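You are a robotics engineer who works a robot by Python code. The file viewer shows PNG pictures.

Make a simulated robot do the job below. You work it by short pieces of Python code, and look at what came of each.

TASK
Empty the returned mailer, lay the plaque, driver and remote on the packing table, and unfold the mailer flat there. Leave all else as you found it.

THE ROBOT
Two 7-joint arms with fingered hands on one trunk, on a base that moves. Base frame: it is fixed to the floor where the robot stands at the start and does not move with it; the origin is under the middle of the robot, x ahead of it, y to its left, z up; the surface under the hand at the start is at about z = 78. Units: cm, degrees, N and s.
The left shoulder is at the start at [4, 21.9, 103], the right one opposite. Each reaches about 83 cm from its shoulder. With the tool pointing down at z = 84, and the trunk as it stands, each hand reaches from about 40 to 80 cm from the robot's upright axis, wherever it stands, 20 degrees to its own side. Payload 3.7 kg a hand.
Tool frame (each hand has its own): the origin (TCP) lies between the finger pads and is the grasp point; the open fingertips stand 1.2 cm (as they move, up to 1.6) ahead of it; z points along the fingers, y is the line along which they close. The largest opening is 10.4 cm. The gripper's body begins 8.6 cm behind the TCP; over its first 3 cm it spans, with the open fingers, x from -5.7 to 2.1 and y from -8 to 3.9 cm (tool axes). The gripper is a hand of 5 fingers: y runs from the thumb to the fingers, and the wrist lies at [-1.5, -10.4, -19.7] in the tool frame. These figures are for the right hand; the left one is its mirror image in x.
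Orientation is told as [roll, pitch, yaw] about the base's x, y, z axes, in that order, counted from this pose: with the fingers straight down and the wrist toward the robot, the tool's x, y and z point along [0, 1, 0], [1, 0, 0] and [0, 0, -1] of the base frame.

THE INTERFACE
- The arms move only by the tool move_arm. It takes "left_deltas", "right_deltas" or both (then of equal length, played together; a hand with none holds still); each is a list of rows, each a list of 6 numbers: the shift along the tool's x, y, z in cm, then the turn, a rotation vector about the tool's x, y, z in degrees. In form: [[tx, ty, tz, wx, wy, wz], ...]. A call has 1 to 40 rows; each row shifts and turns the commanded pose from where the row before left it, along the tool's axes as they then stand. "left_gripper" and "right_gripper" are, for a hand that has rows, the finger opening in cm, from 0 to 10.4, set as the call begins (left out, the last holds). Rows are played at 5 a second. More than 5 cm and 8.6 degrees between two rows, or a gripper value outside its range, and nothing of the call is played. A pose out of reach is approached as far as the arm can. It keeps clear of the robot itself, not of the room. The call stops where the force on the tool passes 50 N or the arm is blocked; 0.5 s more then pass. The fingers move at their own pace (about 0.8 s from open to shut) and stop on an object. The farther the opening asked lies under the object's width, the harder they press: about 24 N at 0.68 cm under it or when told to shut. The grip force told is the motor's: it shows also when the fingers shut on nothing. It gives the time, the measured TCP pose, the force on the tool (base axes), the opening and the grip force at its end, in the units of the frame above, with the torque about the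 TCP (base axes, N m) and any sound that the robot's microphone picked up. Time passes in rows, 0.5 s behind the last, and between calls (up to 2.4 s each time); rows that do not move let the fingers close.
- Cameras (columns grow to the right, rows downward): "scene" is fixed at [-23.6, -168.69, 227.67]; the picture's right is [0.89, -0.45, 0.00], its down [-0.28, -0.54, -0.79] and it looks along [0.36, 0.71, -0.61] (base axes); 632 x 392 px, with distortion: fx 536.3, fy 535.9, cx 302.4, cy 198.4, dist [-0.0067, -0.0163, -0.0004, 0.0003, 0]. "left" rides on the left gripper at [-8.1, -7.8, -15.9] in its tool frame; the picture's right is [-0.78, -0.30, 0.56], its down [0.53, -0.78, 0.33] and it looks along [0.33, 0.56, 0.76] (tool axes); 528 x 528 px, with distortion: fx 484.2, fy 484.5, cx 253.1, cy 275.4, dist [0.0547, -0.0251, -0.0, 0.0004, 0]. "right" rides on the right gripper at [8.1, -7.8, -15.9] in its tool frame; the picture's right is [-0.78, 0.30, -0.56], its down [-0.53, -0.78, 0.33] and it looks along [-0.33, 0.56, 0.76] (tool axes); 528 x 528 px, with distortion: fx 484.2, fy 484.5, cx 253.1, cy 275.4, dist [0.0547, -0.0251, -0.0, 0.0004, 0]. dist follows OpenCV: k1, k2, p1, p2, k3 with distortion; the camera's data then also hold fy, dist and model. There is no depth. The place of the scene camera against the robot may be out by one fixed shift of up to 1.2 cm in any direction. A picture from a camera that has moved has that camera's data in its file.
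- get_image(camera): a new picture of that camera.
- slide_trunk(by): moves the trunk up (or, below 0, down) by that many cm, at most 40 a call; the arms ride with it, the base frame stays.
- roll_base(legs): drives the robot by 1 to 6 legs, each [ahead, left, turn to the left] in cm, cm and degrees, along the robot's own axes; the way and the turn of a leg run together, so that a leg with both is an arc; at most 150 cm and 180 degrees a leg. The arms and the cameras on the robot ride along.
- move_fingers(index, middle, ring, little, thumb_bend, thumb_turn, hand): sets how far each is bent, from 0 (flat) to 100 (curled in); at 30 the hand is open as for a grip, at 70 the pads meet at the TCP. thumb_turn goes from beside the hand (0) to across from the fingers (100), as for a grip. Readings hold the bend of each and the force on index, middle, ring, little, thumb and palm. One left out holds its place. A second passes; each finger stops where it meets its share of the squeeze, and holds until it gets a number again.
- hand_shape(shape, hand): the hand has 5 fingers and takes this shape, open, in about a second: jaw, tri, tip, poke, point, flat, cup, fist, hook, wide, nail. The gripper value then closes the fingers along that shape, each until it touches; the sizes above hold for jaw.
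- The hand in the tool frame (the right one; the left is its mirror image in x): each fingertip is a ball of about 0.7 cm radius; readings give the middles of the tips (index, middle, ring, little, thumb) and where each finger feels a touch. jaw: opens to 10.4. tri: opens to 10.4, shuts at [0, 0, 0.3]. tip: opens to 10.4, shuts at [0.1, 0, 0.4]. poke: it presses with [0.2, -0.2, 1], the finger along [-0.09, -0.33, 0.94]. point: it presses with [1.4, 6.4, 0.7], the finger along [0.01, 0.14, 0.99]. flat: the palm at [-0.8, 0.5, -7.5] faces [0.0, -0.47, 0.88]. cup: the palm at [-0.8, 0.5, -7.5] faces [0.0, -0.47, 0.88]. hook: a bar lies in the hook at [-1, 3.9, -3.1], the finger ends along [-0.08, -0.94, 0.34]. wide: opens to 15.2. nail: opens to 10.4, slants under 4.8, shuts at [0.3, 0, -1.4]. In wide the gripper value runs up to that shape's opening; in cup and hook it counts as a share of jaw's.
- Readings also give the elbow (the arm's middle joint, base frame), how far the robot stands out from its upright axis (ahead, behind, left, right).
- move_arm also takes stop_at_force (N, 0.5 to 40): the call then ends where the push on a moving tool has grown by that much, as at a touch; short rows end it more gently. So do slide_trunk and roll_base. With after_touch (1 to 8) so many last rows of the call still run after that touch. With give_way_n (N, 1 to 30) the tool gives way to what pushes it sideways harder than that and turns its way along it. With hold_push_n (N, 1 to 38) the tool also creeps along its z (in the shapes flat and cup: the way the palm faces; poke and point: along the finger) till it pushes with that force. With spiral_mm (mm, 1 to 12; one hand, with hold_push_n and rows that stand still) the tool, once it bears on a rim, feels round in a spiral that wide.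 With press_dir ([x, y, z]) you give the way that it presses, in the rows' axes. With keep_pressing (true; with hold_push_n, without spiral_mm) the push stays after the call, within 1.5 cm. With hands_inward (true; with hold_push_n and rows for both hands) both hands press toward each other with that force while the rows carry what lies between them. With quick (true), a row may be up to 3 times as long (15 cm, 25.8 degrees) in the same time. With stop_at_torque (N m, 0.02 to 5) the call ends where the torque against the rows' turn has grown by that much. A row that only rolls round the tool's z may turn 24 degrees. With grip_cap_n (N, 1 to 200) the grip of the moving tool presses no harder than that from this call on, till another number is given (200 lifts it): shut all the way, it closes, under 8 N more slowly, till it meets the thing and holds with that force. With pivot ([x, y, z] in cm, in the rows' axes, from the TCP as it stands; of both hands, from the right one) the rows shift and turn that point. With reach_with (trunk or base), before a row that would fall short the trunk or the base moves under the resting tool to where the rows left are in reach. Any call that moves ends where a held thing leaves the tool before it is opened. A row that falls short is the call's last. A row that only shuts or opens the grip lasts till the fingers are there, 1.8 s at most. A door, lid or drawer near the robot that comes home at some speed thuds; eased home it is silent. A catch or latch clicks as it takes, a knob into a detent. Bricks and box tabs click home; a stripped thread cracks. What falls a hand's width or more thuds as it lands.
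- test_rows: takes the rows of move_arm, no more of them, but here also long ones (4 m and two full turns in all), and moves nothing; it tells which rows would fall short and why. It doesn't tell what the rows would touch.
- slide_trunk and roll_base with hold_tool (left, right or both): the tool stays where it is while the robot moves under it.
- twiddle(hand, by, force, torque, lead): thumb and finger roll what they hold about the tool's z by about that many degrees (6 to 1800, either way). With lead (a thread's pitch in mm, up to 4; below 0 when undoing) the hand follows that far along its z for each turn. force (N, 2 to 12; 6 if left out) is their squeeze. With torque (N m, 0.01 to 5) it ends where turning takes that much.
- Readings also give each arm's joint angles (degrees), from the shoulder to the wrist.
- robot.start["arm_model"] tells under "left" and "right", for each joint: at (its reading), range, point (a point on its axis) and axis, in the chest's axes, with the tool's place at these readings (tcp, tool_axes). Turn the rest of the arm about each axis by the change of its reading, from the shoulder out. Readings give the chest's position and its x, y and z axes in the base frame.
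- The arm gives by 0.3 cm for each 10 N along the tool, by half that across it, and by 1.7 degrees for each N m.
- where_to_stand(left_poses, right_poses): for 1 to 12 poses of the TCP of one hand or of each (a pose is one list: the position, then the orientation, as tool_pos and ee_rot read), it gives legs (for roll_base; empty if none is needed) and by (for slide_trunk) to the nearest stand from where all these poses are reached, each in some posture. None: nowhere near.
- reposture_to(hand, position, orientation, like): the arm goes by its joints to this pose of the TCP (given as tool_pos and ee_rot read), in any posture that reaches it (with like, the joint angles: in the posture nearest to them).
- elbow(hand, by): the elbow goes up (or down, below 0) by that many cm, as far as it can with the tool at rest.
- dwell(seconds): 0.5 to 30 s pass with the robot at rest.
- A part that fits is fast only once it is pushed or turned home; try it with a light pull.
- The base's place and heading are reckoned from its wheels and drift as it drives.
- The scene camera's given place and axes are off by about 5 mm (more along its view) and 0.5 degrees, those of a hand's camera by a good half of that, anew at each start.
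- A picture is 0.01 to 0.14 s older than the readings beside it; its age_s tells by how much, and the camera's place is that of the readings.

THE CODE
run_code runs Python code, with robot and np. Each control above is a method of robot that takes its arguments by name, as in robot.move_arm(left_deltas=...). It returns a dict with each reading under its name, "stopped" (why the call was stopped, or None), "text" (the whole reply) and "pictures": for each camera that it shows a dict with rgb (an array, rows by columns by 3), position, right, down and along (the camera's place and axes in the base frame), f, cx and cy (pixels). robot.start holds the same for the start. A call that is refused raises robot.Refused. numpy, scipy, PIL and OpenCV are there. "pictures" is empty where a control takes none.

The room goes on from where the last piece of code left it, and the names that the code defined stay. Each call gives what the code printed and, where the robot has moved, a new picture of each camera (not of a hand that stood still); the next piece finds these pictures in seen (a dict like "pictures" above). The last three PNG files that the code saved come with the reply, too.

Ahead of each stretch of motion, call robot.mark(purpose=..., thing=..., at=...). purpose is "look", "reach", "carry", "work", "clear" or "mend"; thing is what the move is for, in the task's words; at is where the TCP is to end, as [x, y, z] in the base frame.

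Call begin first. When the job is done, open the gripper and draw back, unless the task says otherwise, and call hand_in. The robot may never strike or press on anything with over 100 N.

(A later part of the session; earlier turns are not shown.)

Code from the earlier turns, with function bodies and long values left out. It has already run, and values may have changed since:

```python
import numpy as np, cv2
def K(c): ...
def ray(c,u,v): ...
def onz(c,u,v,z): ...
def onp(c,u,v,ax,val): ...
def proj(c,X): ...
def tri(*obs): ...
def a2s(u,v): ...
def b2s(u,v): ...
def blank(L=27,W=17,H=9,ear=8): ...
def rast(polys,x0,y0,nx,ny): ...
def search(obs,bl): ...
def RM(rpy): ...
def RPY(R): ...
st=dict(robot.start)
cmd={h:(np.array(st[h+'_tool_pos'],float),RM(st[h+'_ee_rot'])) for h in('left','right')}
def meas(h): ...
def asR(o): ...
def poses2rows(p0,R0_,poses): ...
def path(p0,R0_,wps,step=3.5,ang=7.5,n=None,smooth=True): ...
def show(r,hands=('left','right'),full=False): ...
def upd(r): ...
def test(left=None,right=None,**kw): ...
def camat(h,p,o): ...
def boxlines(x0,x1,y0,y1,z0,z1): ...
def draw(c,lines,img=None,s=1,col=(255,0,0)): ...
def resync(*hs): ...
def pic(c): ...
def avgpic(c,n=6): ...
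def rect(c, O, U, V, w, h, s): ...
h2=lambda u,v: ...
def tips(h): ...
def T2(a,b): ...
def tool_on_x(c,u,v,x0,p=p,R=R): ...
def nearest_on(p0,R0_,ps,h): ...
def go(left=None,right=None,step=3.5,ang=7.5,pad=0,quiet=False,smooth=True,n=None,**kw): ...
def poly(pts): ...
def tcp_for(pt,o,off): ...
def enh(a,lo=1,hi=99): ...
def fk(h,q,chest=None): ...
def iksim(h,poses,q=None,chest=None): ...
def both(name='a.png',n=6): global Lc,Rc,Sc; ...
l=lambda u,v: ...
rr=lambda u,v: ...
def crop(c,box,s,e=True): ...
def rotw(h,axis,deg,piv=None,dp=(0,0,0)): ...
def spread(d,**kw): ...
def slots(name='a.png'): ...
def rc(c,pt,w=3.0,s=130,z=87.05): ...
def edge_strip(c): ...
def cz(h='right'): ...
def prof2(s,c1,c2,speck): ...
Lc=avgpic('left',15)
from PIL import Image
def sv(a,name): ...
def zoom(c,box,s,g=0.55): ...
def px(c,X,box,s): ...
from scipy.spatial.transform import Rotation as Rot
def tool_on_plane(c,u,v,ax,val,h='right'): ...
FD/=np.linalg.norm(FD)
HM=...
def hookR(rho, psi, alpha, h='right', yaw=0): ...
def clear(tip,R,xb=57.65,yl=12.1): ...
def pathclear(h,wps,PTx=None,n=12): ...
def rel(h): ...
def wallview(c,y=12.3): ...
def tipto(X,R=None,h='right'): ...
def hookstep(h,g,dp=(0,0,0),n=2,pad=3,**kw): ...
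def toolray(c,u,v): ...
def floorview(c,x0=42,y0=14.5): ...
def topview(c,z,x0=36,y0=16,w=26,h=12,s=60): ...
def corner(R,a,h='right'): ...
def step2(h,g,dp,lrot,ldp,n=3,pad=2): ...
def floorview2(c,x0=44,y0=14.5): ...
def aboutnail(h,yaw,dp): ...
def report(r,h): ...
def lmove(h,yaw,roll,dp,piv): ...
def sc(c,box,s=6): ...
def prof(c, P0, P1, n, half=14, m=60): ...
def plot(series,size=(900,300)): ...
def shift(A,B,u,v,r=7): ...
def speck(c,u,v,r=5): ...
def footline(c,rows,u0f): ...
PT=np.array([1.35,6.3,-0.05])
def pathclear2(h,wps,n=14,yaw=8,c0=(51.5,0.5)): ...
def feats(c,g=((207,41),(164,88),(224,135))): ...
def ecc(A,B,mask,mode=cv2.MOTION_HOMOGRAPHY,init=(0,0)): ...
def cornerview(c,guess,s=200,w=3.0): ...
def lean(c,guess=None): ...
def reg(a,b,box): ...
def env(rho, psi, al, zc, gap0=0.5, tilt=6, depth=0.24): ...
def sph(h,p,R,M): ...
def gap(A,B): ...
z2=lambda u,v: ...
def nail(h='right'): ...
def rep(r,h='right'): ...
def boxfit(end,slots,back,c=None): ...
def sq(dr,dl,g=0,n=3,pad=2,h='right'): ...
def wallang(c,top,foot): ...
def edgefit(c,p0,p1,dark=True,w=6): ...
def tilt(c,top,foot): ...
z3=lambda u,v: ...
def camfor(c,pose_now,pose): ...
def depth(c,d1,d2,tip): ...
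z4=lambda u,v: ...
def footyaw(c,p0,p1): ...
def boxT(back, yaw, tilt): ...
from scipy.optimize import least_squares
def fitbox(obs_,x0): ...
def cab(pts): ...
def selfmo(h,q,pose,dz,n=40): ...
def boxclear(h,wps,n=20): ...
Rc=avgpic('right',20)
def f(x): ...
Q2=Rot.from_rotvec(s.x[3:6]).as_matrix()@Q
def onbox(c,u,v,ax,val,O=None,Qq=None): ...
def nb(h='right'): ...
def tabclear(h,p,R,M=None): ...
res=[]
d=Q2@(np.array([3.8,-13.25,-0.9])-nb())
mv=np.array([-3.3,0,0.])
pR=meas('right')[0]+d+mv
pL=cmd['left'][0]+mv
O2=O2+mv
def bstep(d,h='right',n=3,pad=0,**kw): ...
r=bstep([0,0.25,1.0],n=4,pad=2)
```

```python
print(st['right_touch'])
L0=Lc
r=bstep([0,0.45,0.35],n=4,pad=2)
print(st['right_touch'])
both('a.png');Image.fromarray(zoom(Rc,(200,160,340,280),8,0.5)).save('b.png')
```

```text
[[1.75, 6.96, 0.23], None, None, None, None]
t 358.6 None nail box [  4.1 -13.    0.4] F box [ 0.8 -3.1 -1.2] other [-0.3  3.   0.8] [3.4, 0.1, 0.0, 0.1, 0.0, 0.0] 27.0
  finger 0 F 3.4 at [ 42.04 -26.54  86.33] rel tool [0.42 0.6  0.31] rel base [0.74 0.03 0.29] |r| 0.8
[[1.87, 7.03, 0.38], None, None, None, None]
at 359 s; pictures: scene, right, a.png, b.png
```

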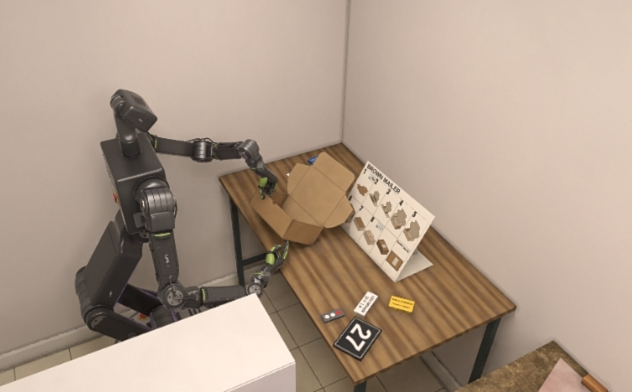

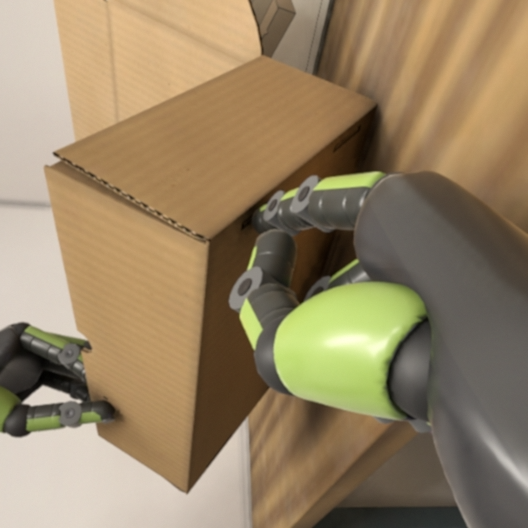

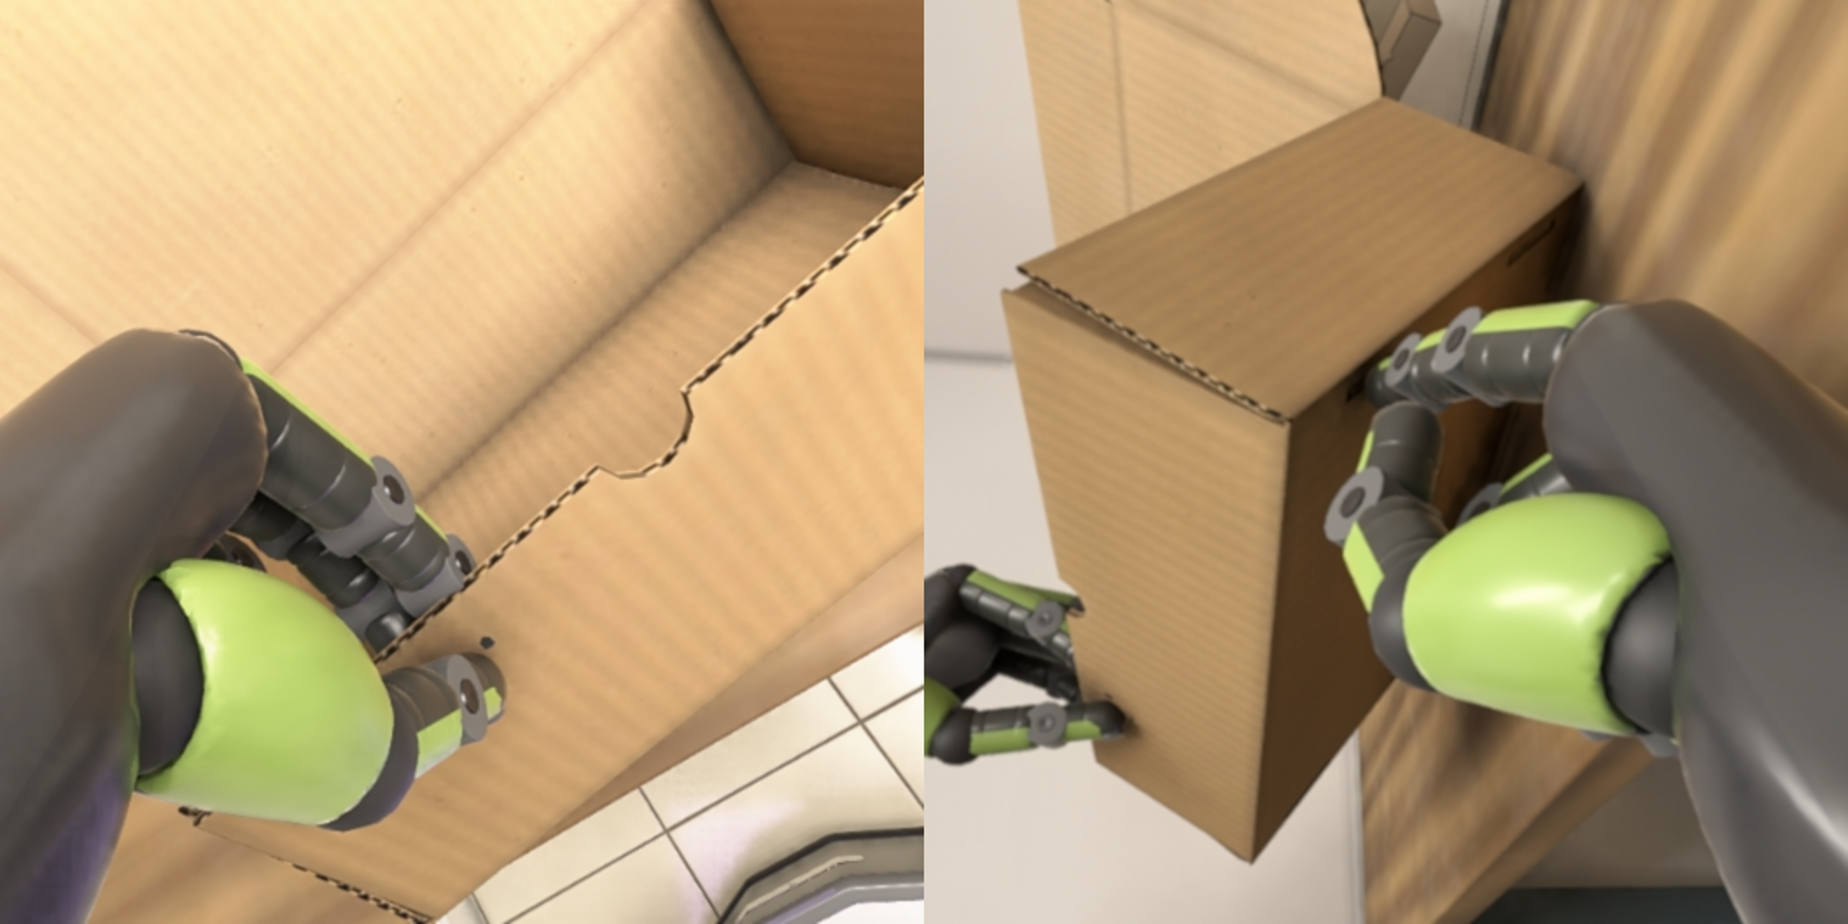

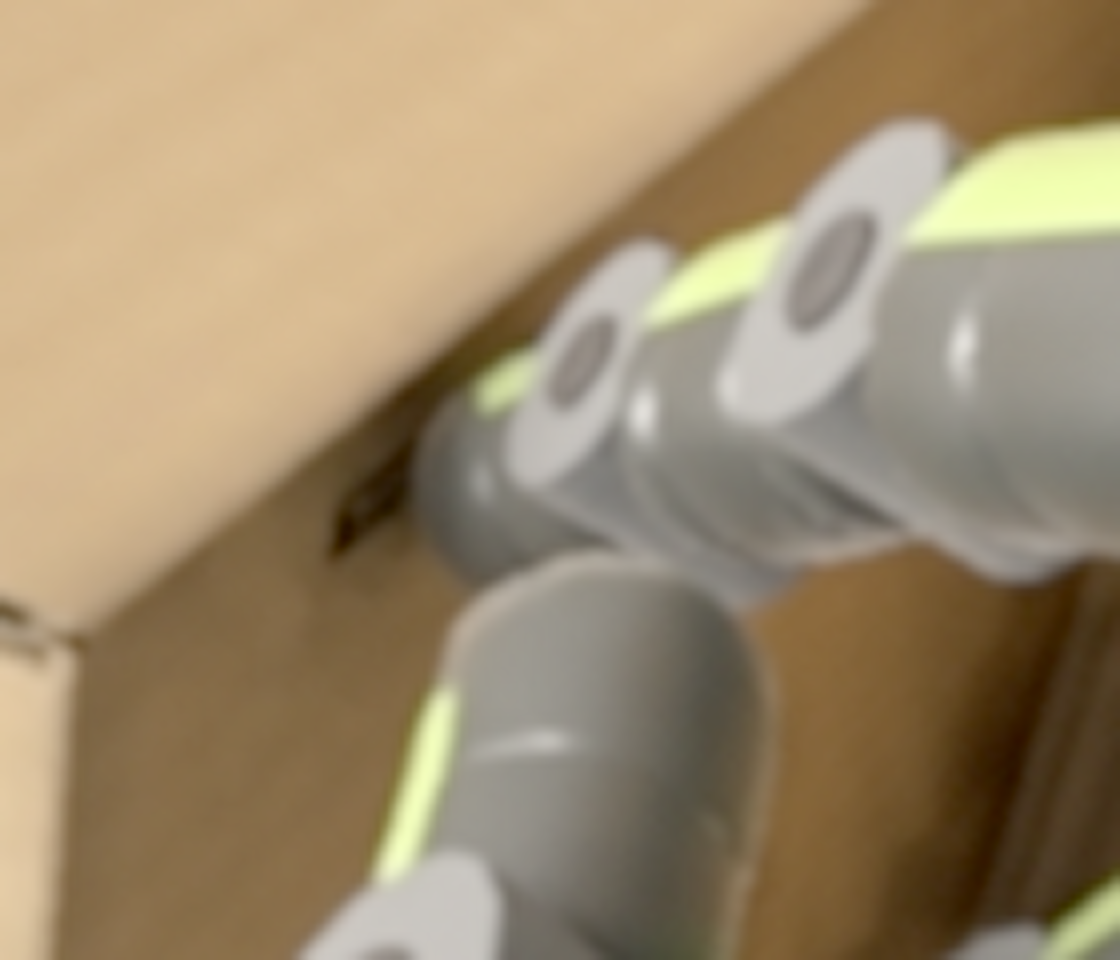

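```python
u=meas('left')[0]-nail('right');u/=np.linalg.norm(u);print(u,Q2.T@u)
def sq2(a,b,n=3,pad=2,**kw):
    r=go(left=[(cmd['left'][0]-u*b,None)],right=[(cmd['right'][0]+u*a,None)],n=n,pad=pad,smooth=False,quiet=True,**kw)
    F=np.array(r.get('right_mean force') or r['right_force']);G=np.array(r.get('left_mean force') or r['left_force'])
    print('t',r['t'],r['stopped'],'nail box',nb().round(2),'F box',(Q2.T@F).round(1),'other',(Q2.T@G).round(1),r['right_finger forces'],r['right_bend'][0],r['left_finger forces']);rel('right')
    known=('t:','left_','right_','trunk travel','robot x','stands out','chest ','left joints','right joints')
    ex=[l for l in r['text'].split('\n') if not l.startswith(known)]
    if ex: print('  TEXT',ex)
    return r
L1=Lc;R1=Rc
r=sq2(0.6,0.5)
both('a.png');Image.fromarray(np.hstack([zoom(Rc,(200,160,340,280),6,0.5),zoom(Lc,(388,20,528,140),6,0.6)])).save('b.png')
```

```text
[-0.06  0.91  0.41] [-0.23  0.91  0.34]
t 360.1 None nail box [  4.13 -13.23   0.2 ] F box [ 1.7 -8.3 -3.3] other [-1.8  8.3  2.6] [9.5, 0.0, 0.0, 0.0, 0.1, 0.0] 26.0 [16.9, 2.6, 3.0, 0.0, 23.2, 0.0]
  finger 0 F 9.5 at [ 42.13 -26.55  86.29] rel tool [0.47 0.69 0.61] rel base [0.91 0.24 0.42] |r| 1.03
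at 360 s; pictures: scene, a.png, b.png
```

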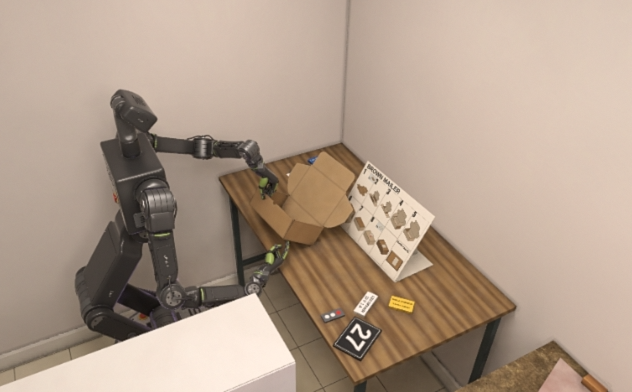

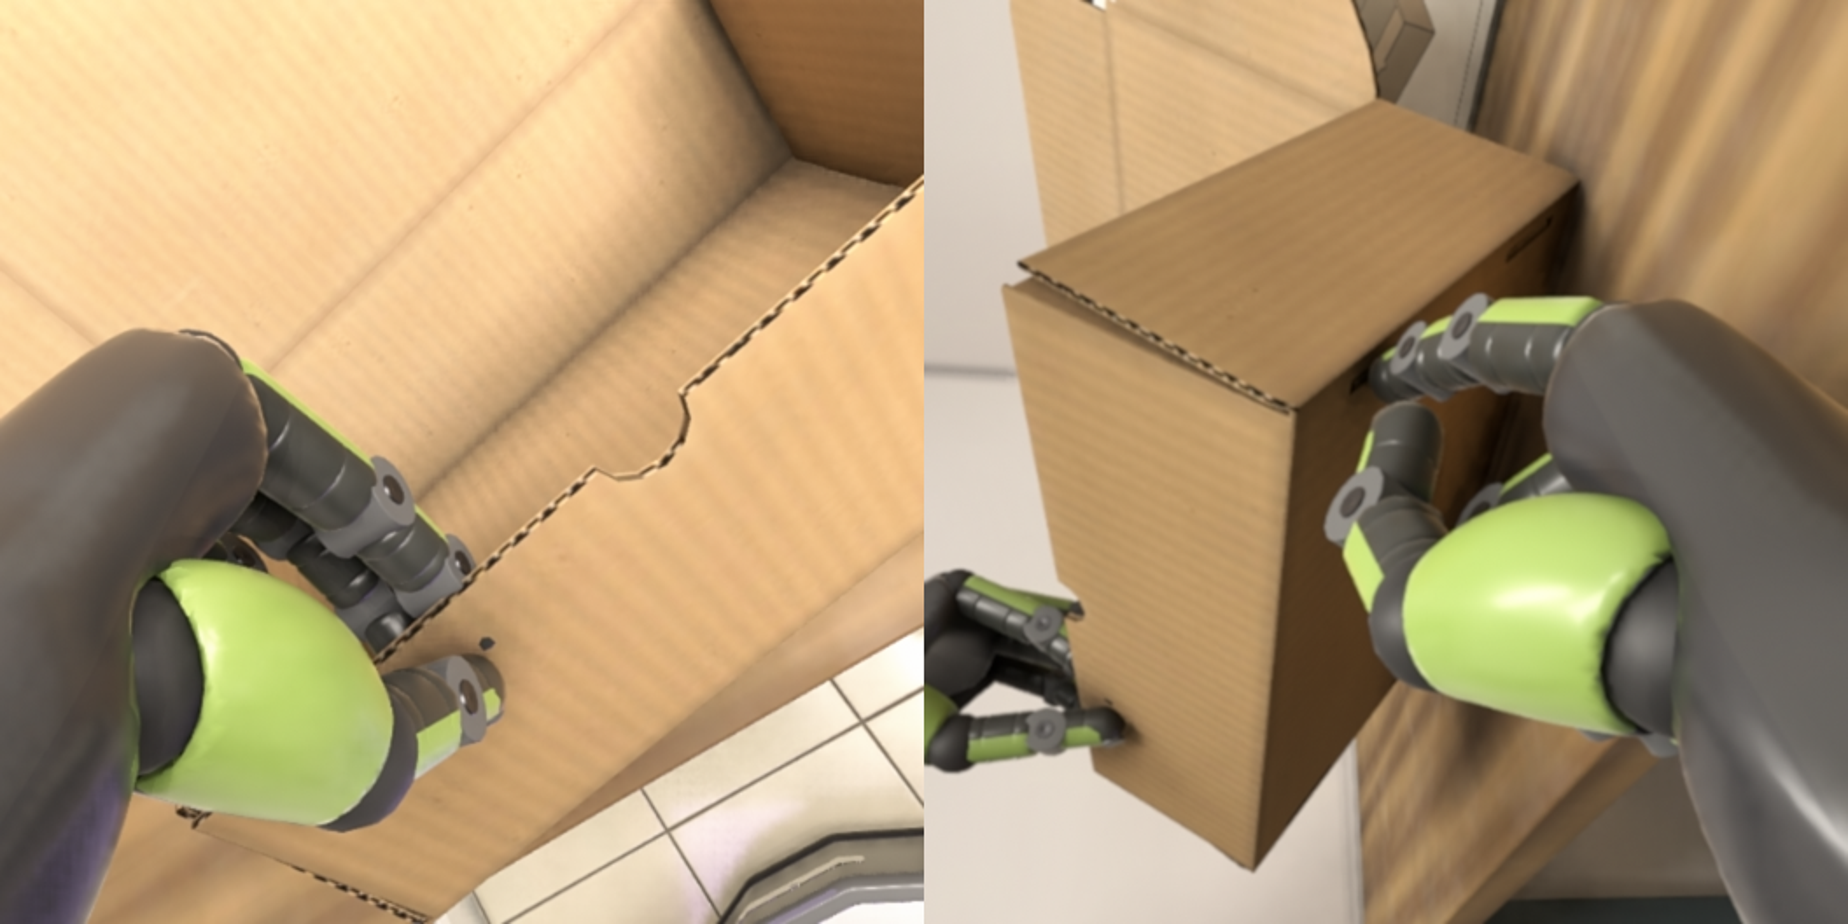

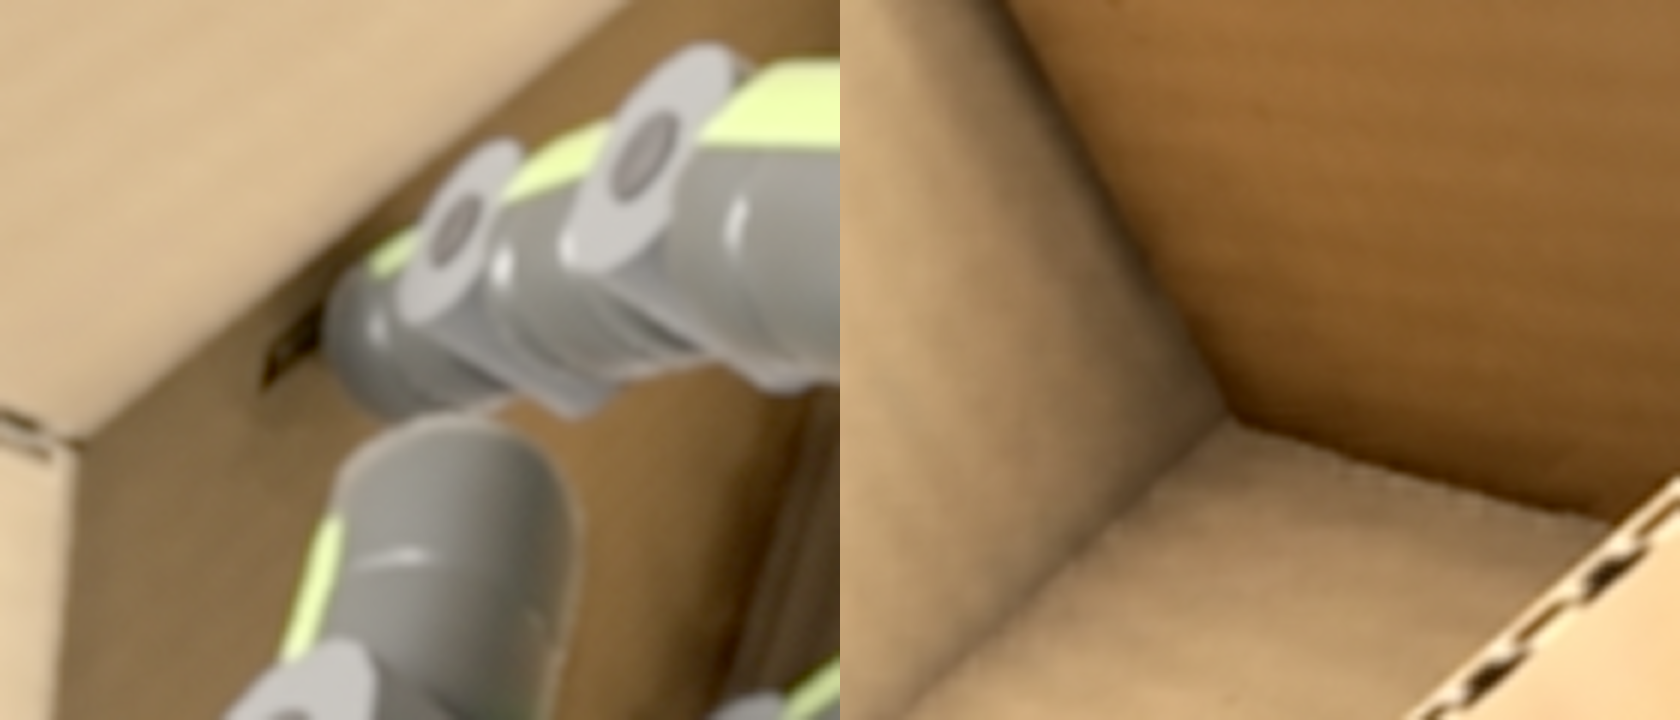

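```python
row1=np.hstack([zoom(c,(440,75,528,125),7,0.6) for c in (L0,L1,Lc)])
row2=np.hstack([zoom(c,(320,115,373,155),7*88/53,0.5)[:460,:616] for c in (R1,Rc)])
pad=np.zeros((row2.shape[0],row1.shape[1]-row2.shape[1],3),np.uint8)
Image.fromarray(np.vstack([row1,np.hstack([row2,pad])])).save('b.png')
```

```text
at 360 s; pictures: b.png
```

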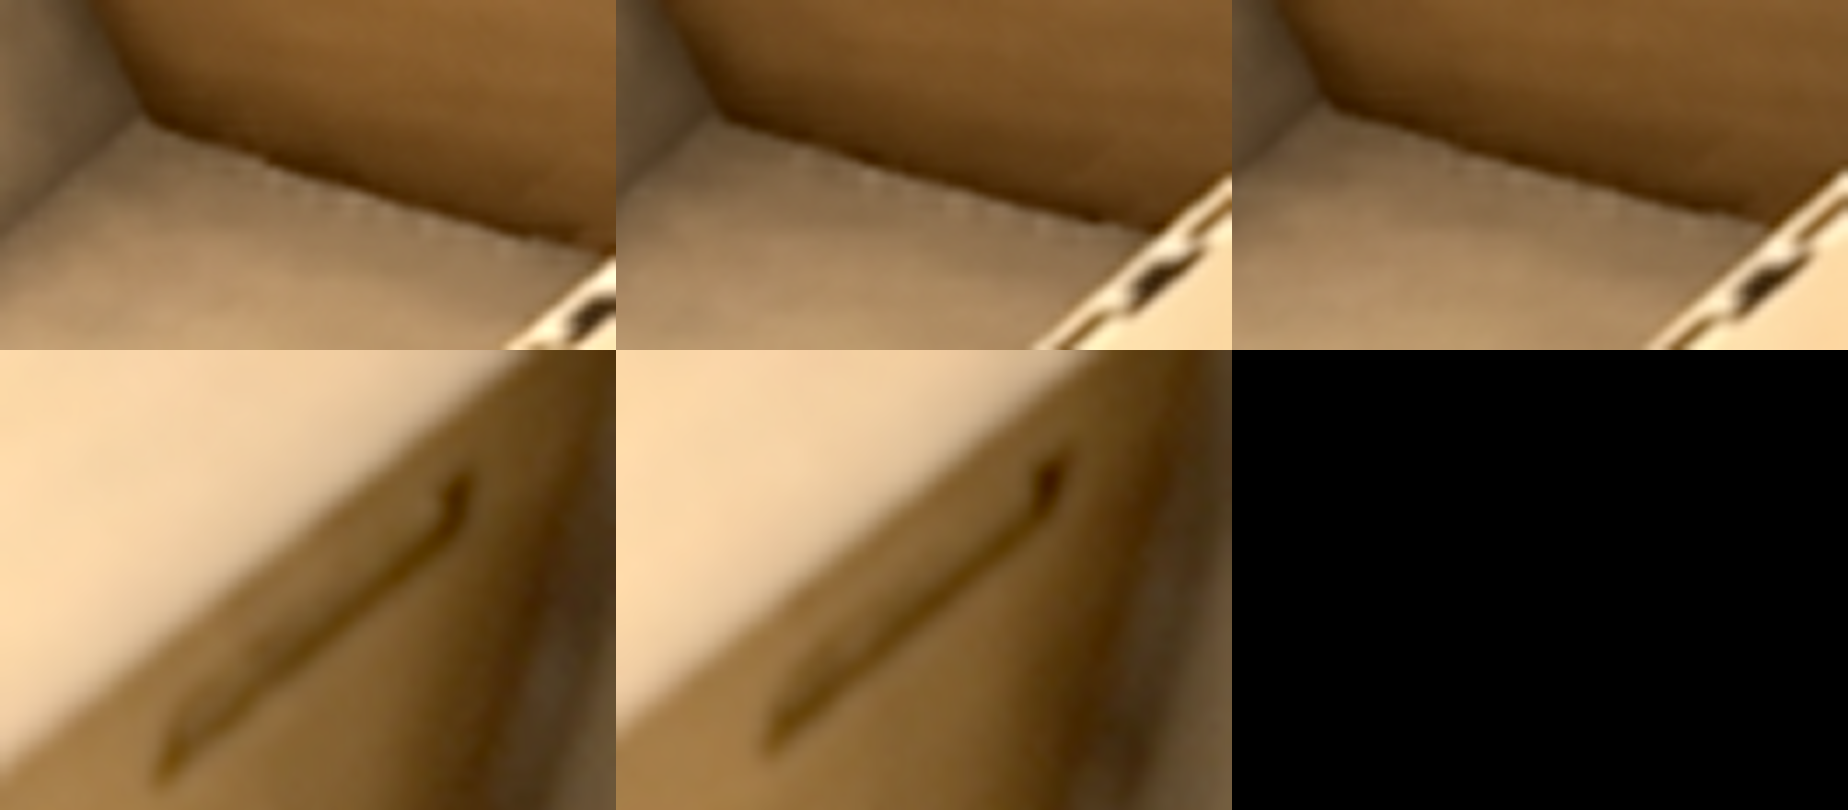

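```python
L2=Lc;R2=Rc
r=sq2(0.6,0.55)
both('a.png')
row1=np.hstack([zoom(c,(440,75,528,125),7,0.6) for c in (L0,L2,Lc)])
Image.fromarray(row1).save('b.png')
```

```text
t 361.6 None nail box [  2.81 -11.27   0.38] F box [ 0.1 -0.5 -1. ] other [-1.  -0.1  1.5] [1.0, 0.1, 0.0, 0.0, 0.0, 0.0] 34.0 [17.1, 1.8, 0.9, 0.0, 20.0, 0.0]
  finger 0 F 1.0 at [ 40.78 -24.59  87.34] rel tool [0.46 0.43 0.68] rel base [0.67 0.35 0.54] |r| 0.93
at 362 s; pictures: scene, right, left, a.png, b.png
```

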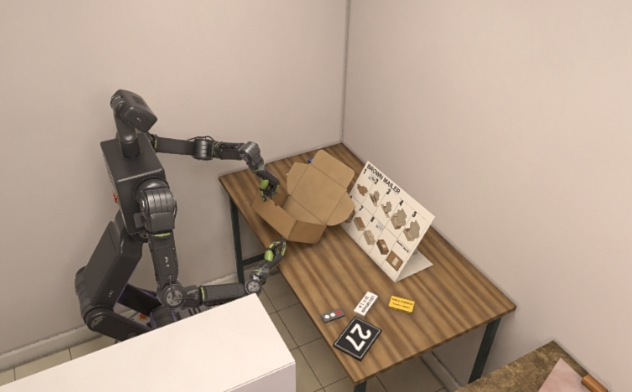

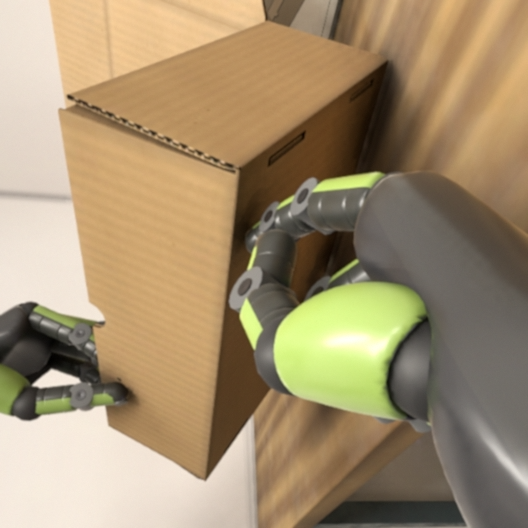

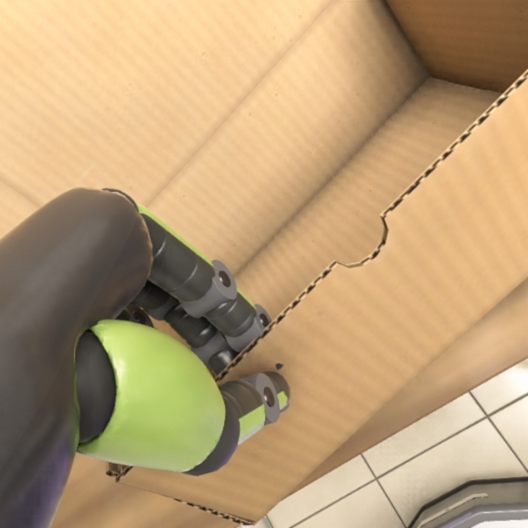

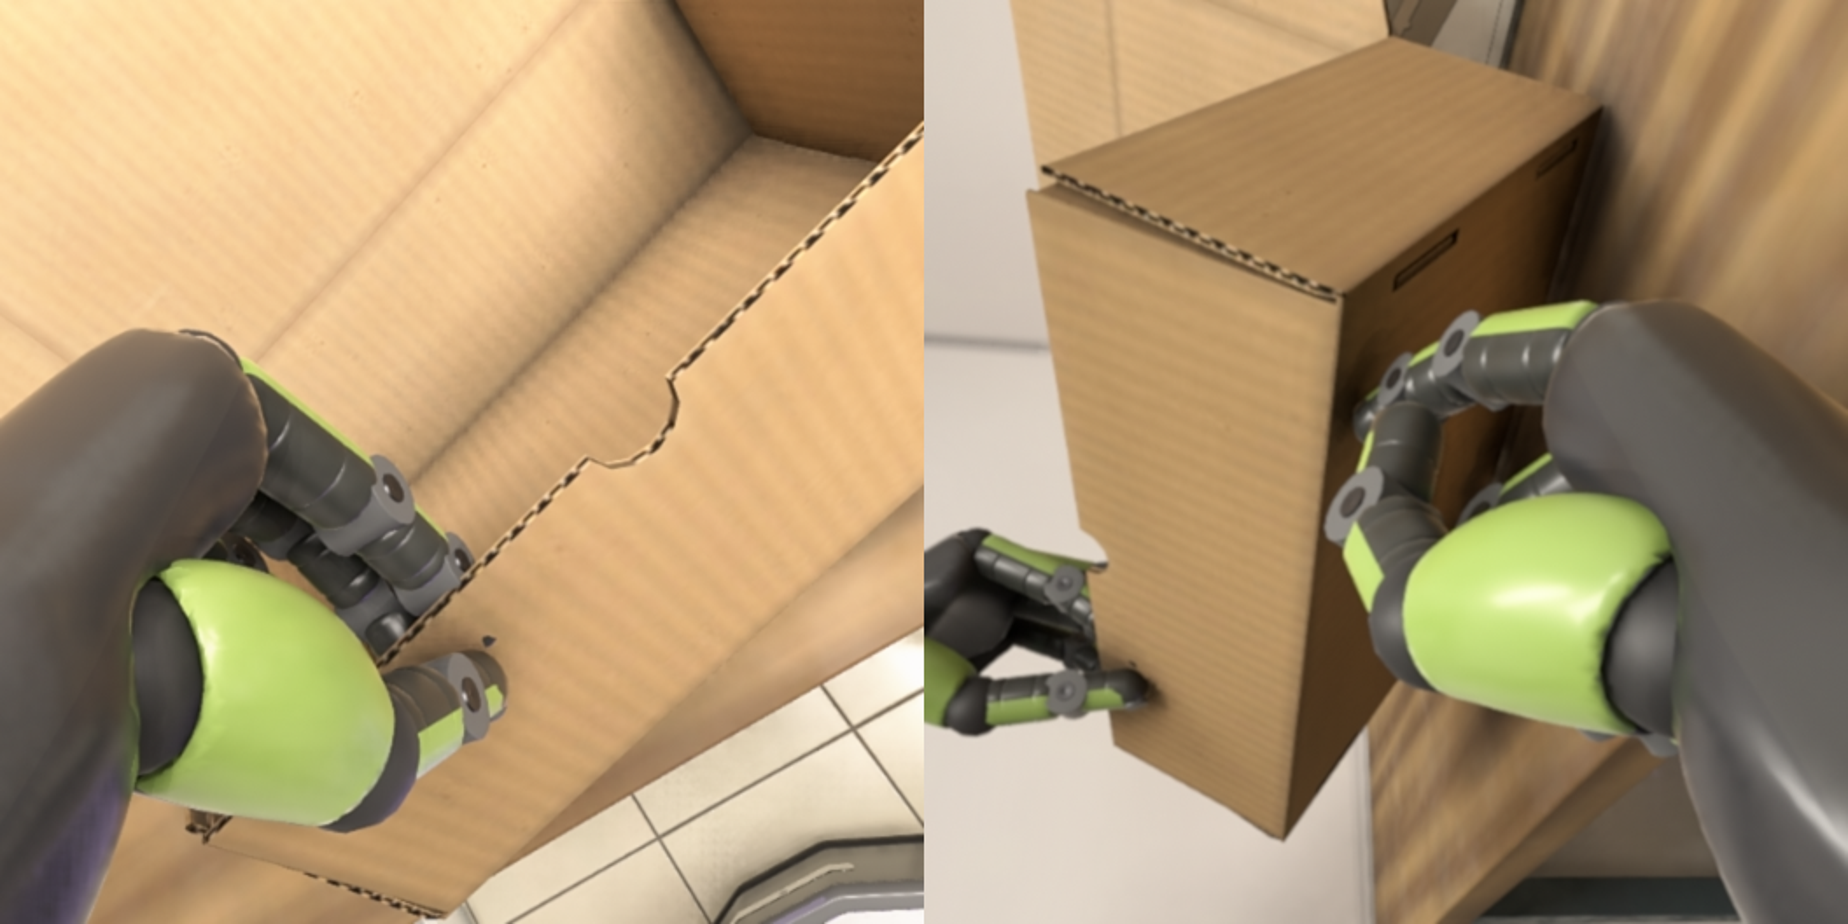

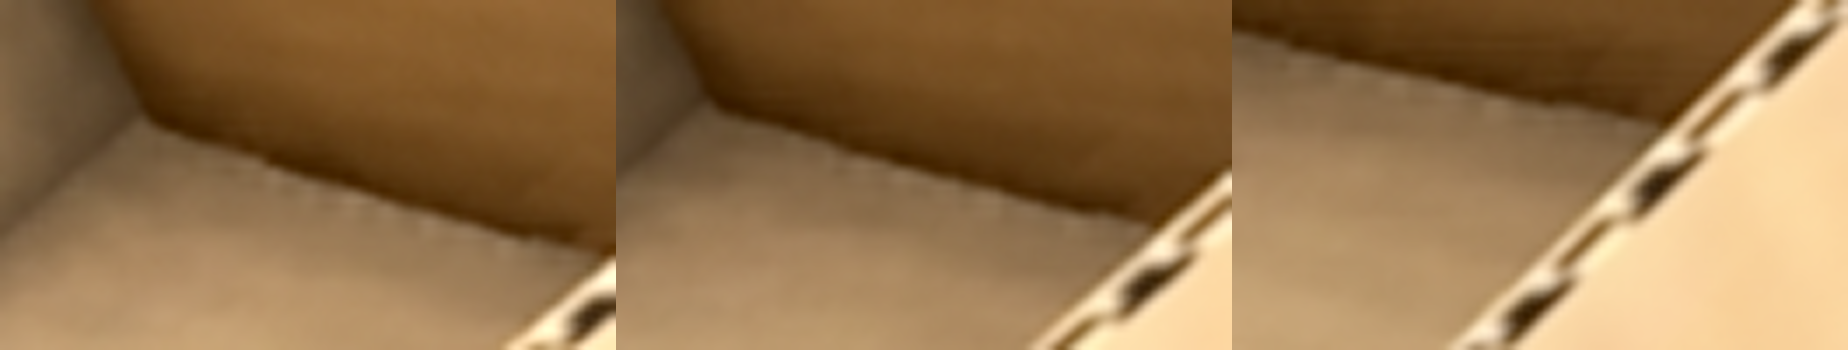

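```python
Rh=avgpic('right',16)
Image.fromarray(zoom(Rh,(255,120,320,175),18,0.5)).save('b.png')
print(r['text'])
```

```text
t: 361.6
left_tool_pos: [40.82, -8.63, 94.48]
left_ee_rot: [-7.1, 16.5, -5.4]
left_force: [0.1, -0.5, 0.9]
left_mean force: [0.14, -0.1, 1.81]
left_ft_torque: [0.03, 0.03, 0.14]
left_opening: 0.02
left_grip_force: 24.0
left_shape: wide
left_bend: [70.0, 71.0, 72.0, 72.0, 69.0, 100.0]
left_finger forces: [17.1, 1.8, 0.9, 0.0, 20.0, 0.0]
left_fingertips: [[-0.57, 0.57, 0.38], [1.11, 0.32, 0.25], [2.63, 0.0, -0.12], [4.17, 0.22, -1.27], [0.05, -0.78, 0.17]]
left_touch: [[-0.66, 0.21, 0.34], [0.89, -0.18, 0.18], [2.5, -0.59, -0.13], -, [0.07, -0.38, 0.26]]
left_joint angles: [65.5, 3.8, -61.7, 85.0, 45.2, -96.7, 63.4]
left_elbow: [25.37, 20.92, 105.99]
right_tool_pos: [34.6, -24.13, 87.48]
right_ee_rot: [117.1, 19.1, -4.0]
right_force: [-1.0, -0.3, 0.4]
right_mean force: [-0.49, -0.54, -0.9]
right_ft_torque: [-0.05, 0.02, 0.04]
right_opening: 9.6
right_grip_force: 0.0
right_shape: point
right_bend: [34.0, 100.0, 100.0, 100.0, 98.0, 87.0]
right_finger forces: [1.0, 0.1, 0.0, 0.0, 0.0, 0.0]
right_fingertips: [[1.24, 5.47, 0.16], [-0.88, -0.71, -5.77], [-2.48, -1.07, -6.33], [-3.75, -1.04, -6.68], [1.82, 3.08, -2.68]]
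right_touch: [[1.7, 5.9, 0.84], -, -, -, -]
right_joint angles: [-10.9, 25.1, 3.3, 85.5, 138.5, -51.8, 6.8]
right_elbow: [-7.79, -36.66, 90.03]
left joints allow a turn about the tool's z of: [110.0, -80.0]
right joints allow a turn about the tool's z of: [130.0, -90.0]
trunk travel left (down, up): [-42.2, 5.0]
robot x, y, heading: [-8.05, -1.04, -0.1]
stands out: [55.7, 32.9, 29.0, 45.1]
chest position: [-7.94, -1.05, 118.34]
chest axes: [[1.0, -0.0027, -0.0015], [0.0027, 1.0, 0.0015], [0.0015, -0.0015, 1.0]]
at 362 s; pictures: b.png
```

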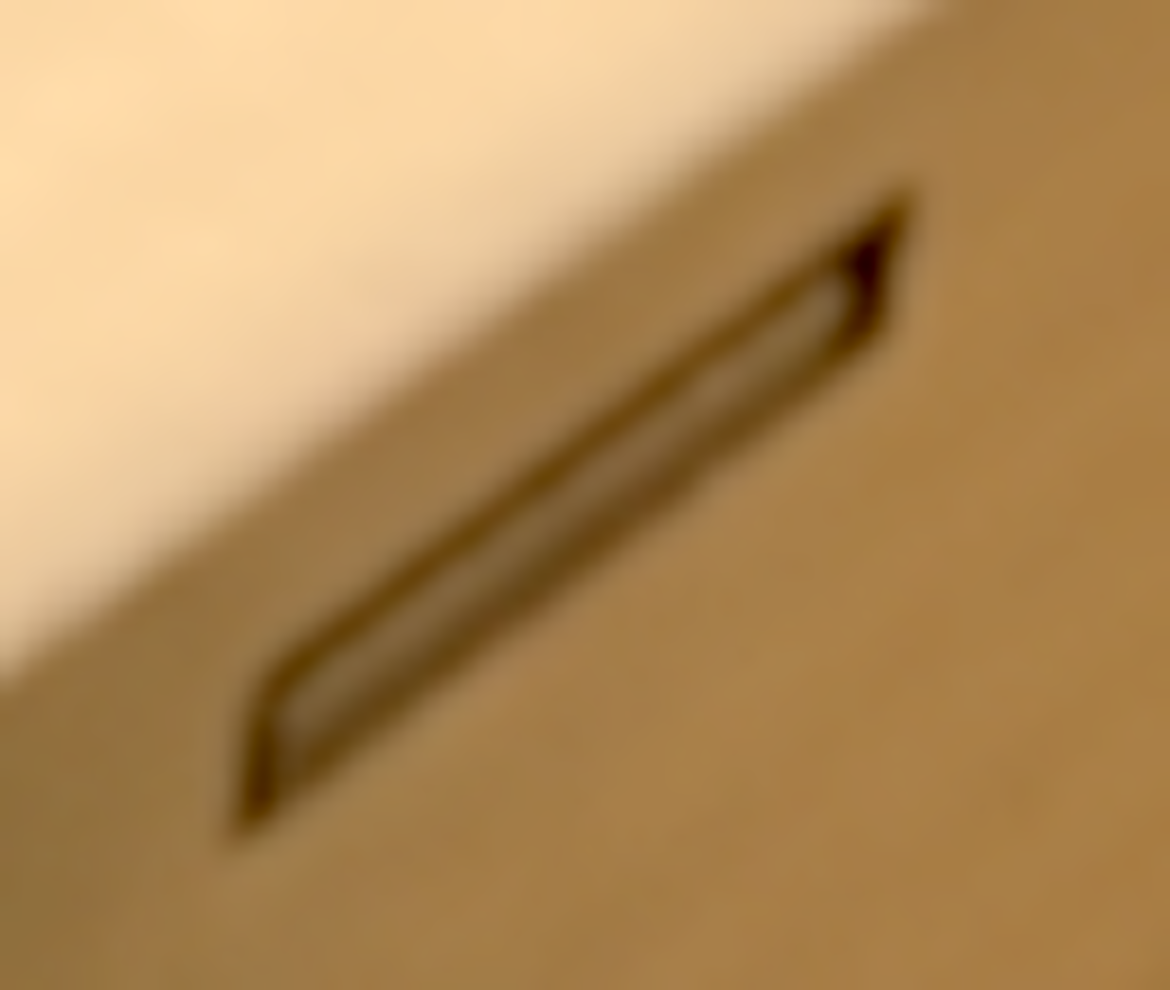

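```python
def pnp(c,ob,O0,Q0):
    def f(x):
        R=Rot.from_rotvec(x[3:6]).as_matrix()@Q0
        out=[]
        for uv,X in ob: out+=list(proj(c,x[:3]+R@np.array(X,float))[0]-(np.array(uv)-0.5))
        return np.array(out)
    s=least_squares(f,list(O0)+[0,0,0]);Qn=Rot.from_rotvec(s.x[3:6]).as_matrix()@Q0
    print('O',s.x[:3].round(2),'rpy',Rot.from_matrix(Qn).as_euler('xyz',degrees=True).round(1),'res',s.fun.round(1))
    return s.x[:3],Qn
def rp(x,y): return ((x-924)/1.75,y/1.75)
CB=dict(frb=[0,-13.58,0],flb=[0,13.58,0],brb=[17.7,-13.58,0],frt=[0,-13.58,9.15],brt=[17.7,-13.58,9.15])
O2,Q2=pnp(Rc,[(rp(1343,295),CB['frb']),(rp(1284,840),CB['flb']),(rp(1603,107),CB['brb']),(rp(1042,167),CB['frt']),(rp(1389,35),CB['brt'])],O2,Q2)
print([(O2+Q2@X).round(2) for X in ([17.7,-13.58,0],[17.7,13.58,0],[4,-13,0])],nb())
def clawR(tau,phi,h='right'):
    t_,p_=np.radians([tau,phi]);t=np.array([0,np.sin(t_),np.cos(t_)]);d=np.array([0,-np.cos(t_),np.sin(t_)]);e=np.array([1.,0,0])
    f=np.cos(p_)*t+np.sin(p_)*e;xt=np.cross(d,f)
    ft=FD/np.linalg.norm(FD);dt=np.array([0,1.,0]);dt-=ft*(dt@ft);dt/=np.linalg.norm(dt);et=np.cross(dt,ft)
    R=np.stack([xt,d,f],1)@np.stack([et,dt,ft],1).T
    if h=='left': R=np.diag([1,-1,1.])@R@np.diag([-1,1,1.])
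    return R
NC2=np.array([0.46,0.62,0.56])
def boxgap(h,pp,R,O,Qq,skip=('tip',)):
    S=sph(h,pp,R,HM);bc=[]
    for k,(cc,r_) in S.items():
        if k in skip:continue
        b=Qq.T@(cc-O);dd=np.maximum(np.maximum([0,-13.58,0]-b,b-[17.7,13.58,9]),0);bc.append((round(float(np.linalg.norm(dd)-r_),2),k))
    return sorted(bc)[:2]
for tau in (20,27):
  for phi in (25,32,40,48):
    Rb=clawR(tau,phi);R=Q2@Rb;c=Rb@NC2
    pp,_=tipto(O2+Q2@(np.array([4.0,-12.9,0.15])-c),R)
    print(tau,phi,'prot',c.round(2),'rpy',np.round(RPY(R)),pp.round(1),tabclear('right',pp,R)[:2],boxgap('right',pp,R,O2,Q2))
```

```text
O [ 38.5  -15.3   88.04] rpy [-0.9 34.9  9.7] res [-0.2  0.4 -0.8 -0.   0.9 -1.8  0.6 -0.1 -0.8  1.5]
[array([ 55.23, -26.21,  78.1 ]), array([50.4 ,  0.51, 77.74]), array([ 44.05, -27.54,  85.92])] [ 1.33 -9.95 -0.34]
20 25 prot [-0.14 -0.24  0.91] rpy [115. -21. -60.] [ 41.5 -22.2  81.9] [(-1.15, 'rM', [38.1, -29.6, 76.9]), (-1.1, 'lM', [38.5, -29.7, 75.0])] [(1.62, 'dip'), (3.11, 'tT')]
20 32 prot [-0.04 -0.23  0.92] rpy [108. -20. -60.] [ 41.2 -22.3  81.9] [(-1.15, 'rM', [37.1, -29.8, 77.7]), (-1.1, 'lM', [37.3, -30.0, 75.8])] [(1.52, 'dip'), (2.9, 'tT')]
20 40 prot [ 0.07 -0.23  0.92] rpy [100. -19. -60.] [ 41.  -22.4  82.1] [(-1.1, 'lM', [36.0, -30.1, 76.9]), (-0.9, 'lP', [39.7, -27.7, 77.6])] [(1.38, 'dip'), (2.61, 'tT')]
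20 48 prot [ 0.18 -0.24  0.91] rpy [ 92. -18. -60.] [ 40.7 -22.4  82.2] [(-0.71, 'lD', [37.5, -25.8, 78.0]), (-0.59, 'lP', [38.6, -27.9, 78.3])] [(1.18, 'dip'), (2.27, 'tT')]
27 25 prot [-0.14 -0.12  0.94] rpy [113. -26. -55.] [ 41.2 -22.8  81.3] [(-1.15, 'rM', [38.5, -30.9, 77.1]), (-1.1, 'lM', [38.9, -31.2, 75.2])] [(1.55, 'dip'), (3.31, 'tT')]
27 32 prot [-0.04 -0.12  0.95] rpy [106. -25. -55.] [ 41.  -22.9  81.4] [(-1.15, 'rM', [37.4, -31.1, 77.9]), (-1.1, 'lM', [37.7, -31.4, 76.0])] [(1.46, 'dip'), (3.11, 'tT')]
27 40 prot [ 0.07 -0.12  0.94] rpy [ 98. -24. -55.] [ 40.7 -23.   81.5] [(-1.1, 'lM', [36.4, -31.6, 77.1]), (-0.9, 'lP', [39.9, -28.8, 77.6])] [(1.31, 'dip'), (2.83, 'tT')]
27 48 prot [ 0.18 -0.13  0.93] rpy [ 90. -23. -55.] [ 40.4 -23.1  81.7] [(-0.8, 'lD', [37.6, -27.1, 77.8]), (-0.74, 'lM', [35.2, -31.6, 78.3])] [(1.13, 'dip'), (2.51, 'tT')]
at 362 s; pictures: none, as the robot has not moved
```

```python
mv=np.array([-5.5,1.5,0])
Rb=clawR(25,45);Rw=Q2@Rb;c=Rb@NC2
On=O2+mv
pp,_=tipto(On+Q2@(np.array([4.0,-13.2,-1.0])-c),Rw);print(pp,RPY(Rw),tabclear('right',pp,Rw),boxgap('right',pp,Rw,On,Q2))
p0,R0=cmd['right'];t0=p0+R0@PT;t1=pp+Rw@PT
from scipy.spatial.transform import Slerp
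sl=Slerp([0,1],Rot.from_matrix([R0,Rw]))
W=[];WL=[]
for s_ in np.linspace(0,1,7)[1:]:
    a=min(1,s_*1.5)
    Rr=sl(max(0,(s_-0.12)/0.88)).as_matrix()
    tp=t0+(t1-mv-t0)*s_+mv*a+Q2@[0,0,-1.3]*np.sin(np.pi*min(1,0.25+s_*0.75))
    W.append(tipto(tp,Rr));WL.append((cmd['left'][0]+mv*a,None))
    print(round(s_,2),W[-1][0].round(1),tabclear('right',*W[-1])[0],boxgap('right',*W[-1],O2+mv*a,Q2,skip=()))
test(right=W);test(left=WL)
```

```text
[ 34.49 -21.8   80.83] [ 93.51 -21.8  -56.15] [(0.97, 'rP', [33.6, -26.4, 78.8]), (1.34, 'lP', [33.1, -27.6, 77.1]), (1.98, 'mP', [33.7, -25.5, 80.4]), (2.55, 'rD', [31.9, -24.6, 78.0])] [(2.38, 'dip'), (3.73, 'tT')]
0.17 [ 33.  -23.9  86.1] (1.73, 'rM', [32.7, -30.6, 79.3]) [(1.5, 'tip'), (2.64, 'dip')]
0.33 [ 32.2 -22.9  84.9] (2.28, 'lP', [32.2, -26.1, 78.6]) [(1.78, 'tip'), (2.89, 'dip')]
0.5 [ 31.7 -22.1  83.7] (2.82, 'lP', [31.6, -26.2, 78.0]) [(1.86, 'tip'), (2.96, 'dip')]
0.67 [ 31.5 -21.5  82.6] (3.07, 'rP', [31.6, -25.5, 79.5]) [(1.76, 'tip'), (2.87, 'dip')]
0.83 [ 32.9 -21.5  81.7] (2.03, 'rP', [32.5, -25.9, 79.1]) [(1.51, 'tip'), (2.65, 'dip')]
1.0 [ 34.5 -21.8  80.8] (0.97, 'rP', [33.6, -26.4, 78.8]) [(1.19, 'tip'), (2.38, 'dip')]
10 rows: every row is in reach
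right fingertips at the last pose, as now bent (base frame): [[37.2, -25.8, 84.0], [29.7, -25.1, 79.3], [29.6, -25.6, 77.7], [29.5, -26.1, 76.5], [33.5, -25.5, 83.4]]
2 rows: every row is in reach
left fingertips at the last pose, as now bent (base frame): [[35.6, -7.7, 93.9], [35.6, -5.9, 93.9], [35.5, -4.3, 94.1], [36.1, -2.7, 95.0], [34.5, -6.9, 94.4]]
at 362 s; pictures: scene
```

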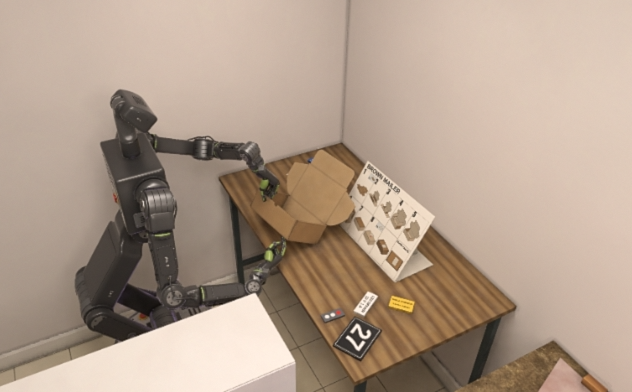

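```python
o=iksim('right',path(*cmd['right'],W))
cl=[round(cab(fk('right',q)[2]),1) for q,e,_ in o];print(cl,o[-1][0].round(),o[-1][1].round(1))
print(gap(sph('right',*W[-1],HM),sph('left',WL[-1][0],cmd['left'][1],HM)))
if min(cl)>7:
    robot.mark(purpose='reach',thing='lock tab of the mailer',at=W[-1][0].round(1).tolist())
    r=go(left=WL,right=W,n=12,quiet=True);rep(r);print(r['right_elbow'],r['right_joint angles'])
    O2=O2+mv
    both('a.png')
    for k,X in CB.items(): print(k,(proj(Rc,O2+Q2@X)[0]*1.75+[924,0]).round())
```

```text
[14.9, 16.3, 17.9, 19.5, 21.2, 22.8, 24.3, 25.7, 27.0, 28.2] [-13. -19.  29.  86. 131. -49. -71.] [ -9.3 -13.3  88.5]
[(18.1, 'tI', 'tip'), (18.2, 'tip', 'tip'), (18.6, 'tT', 'tip')]
t 365.1 None F [-0.4, 0.4, -0.8] other [0.0, -1.0, 0.1] tip [ 37.3  -26.39  84.43] nail [ 37.91 -26.46  85.09] [1.46, 6.22, 0.06] 29.0 [93.6, -21.7, -56.2]
  finger 0 F 0.5 at [ 37.85 -26.52  85.06] rel tool [0.41 0.62 0.41] rel base [ 0.55 -0.13  0.63] |r| 0.85
  other [35.32, -6.91, 94.19] [-7.1, 16.5, -5.5] [15.3, 3.3, 1.3, 0.0, 19.4, 0.0]
[-11.9, -18.56, 87.94] [-17.6, -9.2, 15.8, 85.9, 152.4, -42.4, -83.4]
frb [1318.  250.]
flb [ 159. 1177.]
brb [1417.  578.]
frt [1115.  116.]
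brt [1280.  458.]
at 365 s; pictures: scene, right, left, a.png
```

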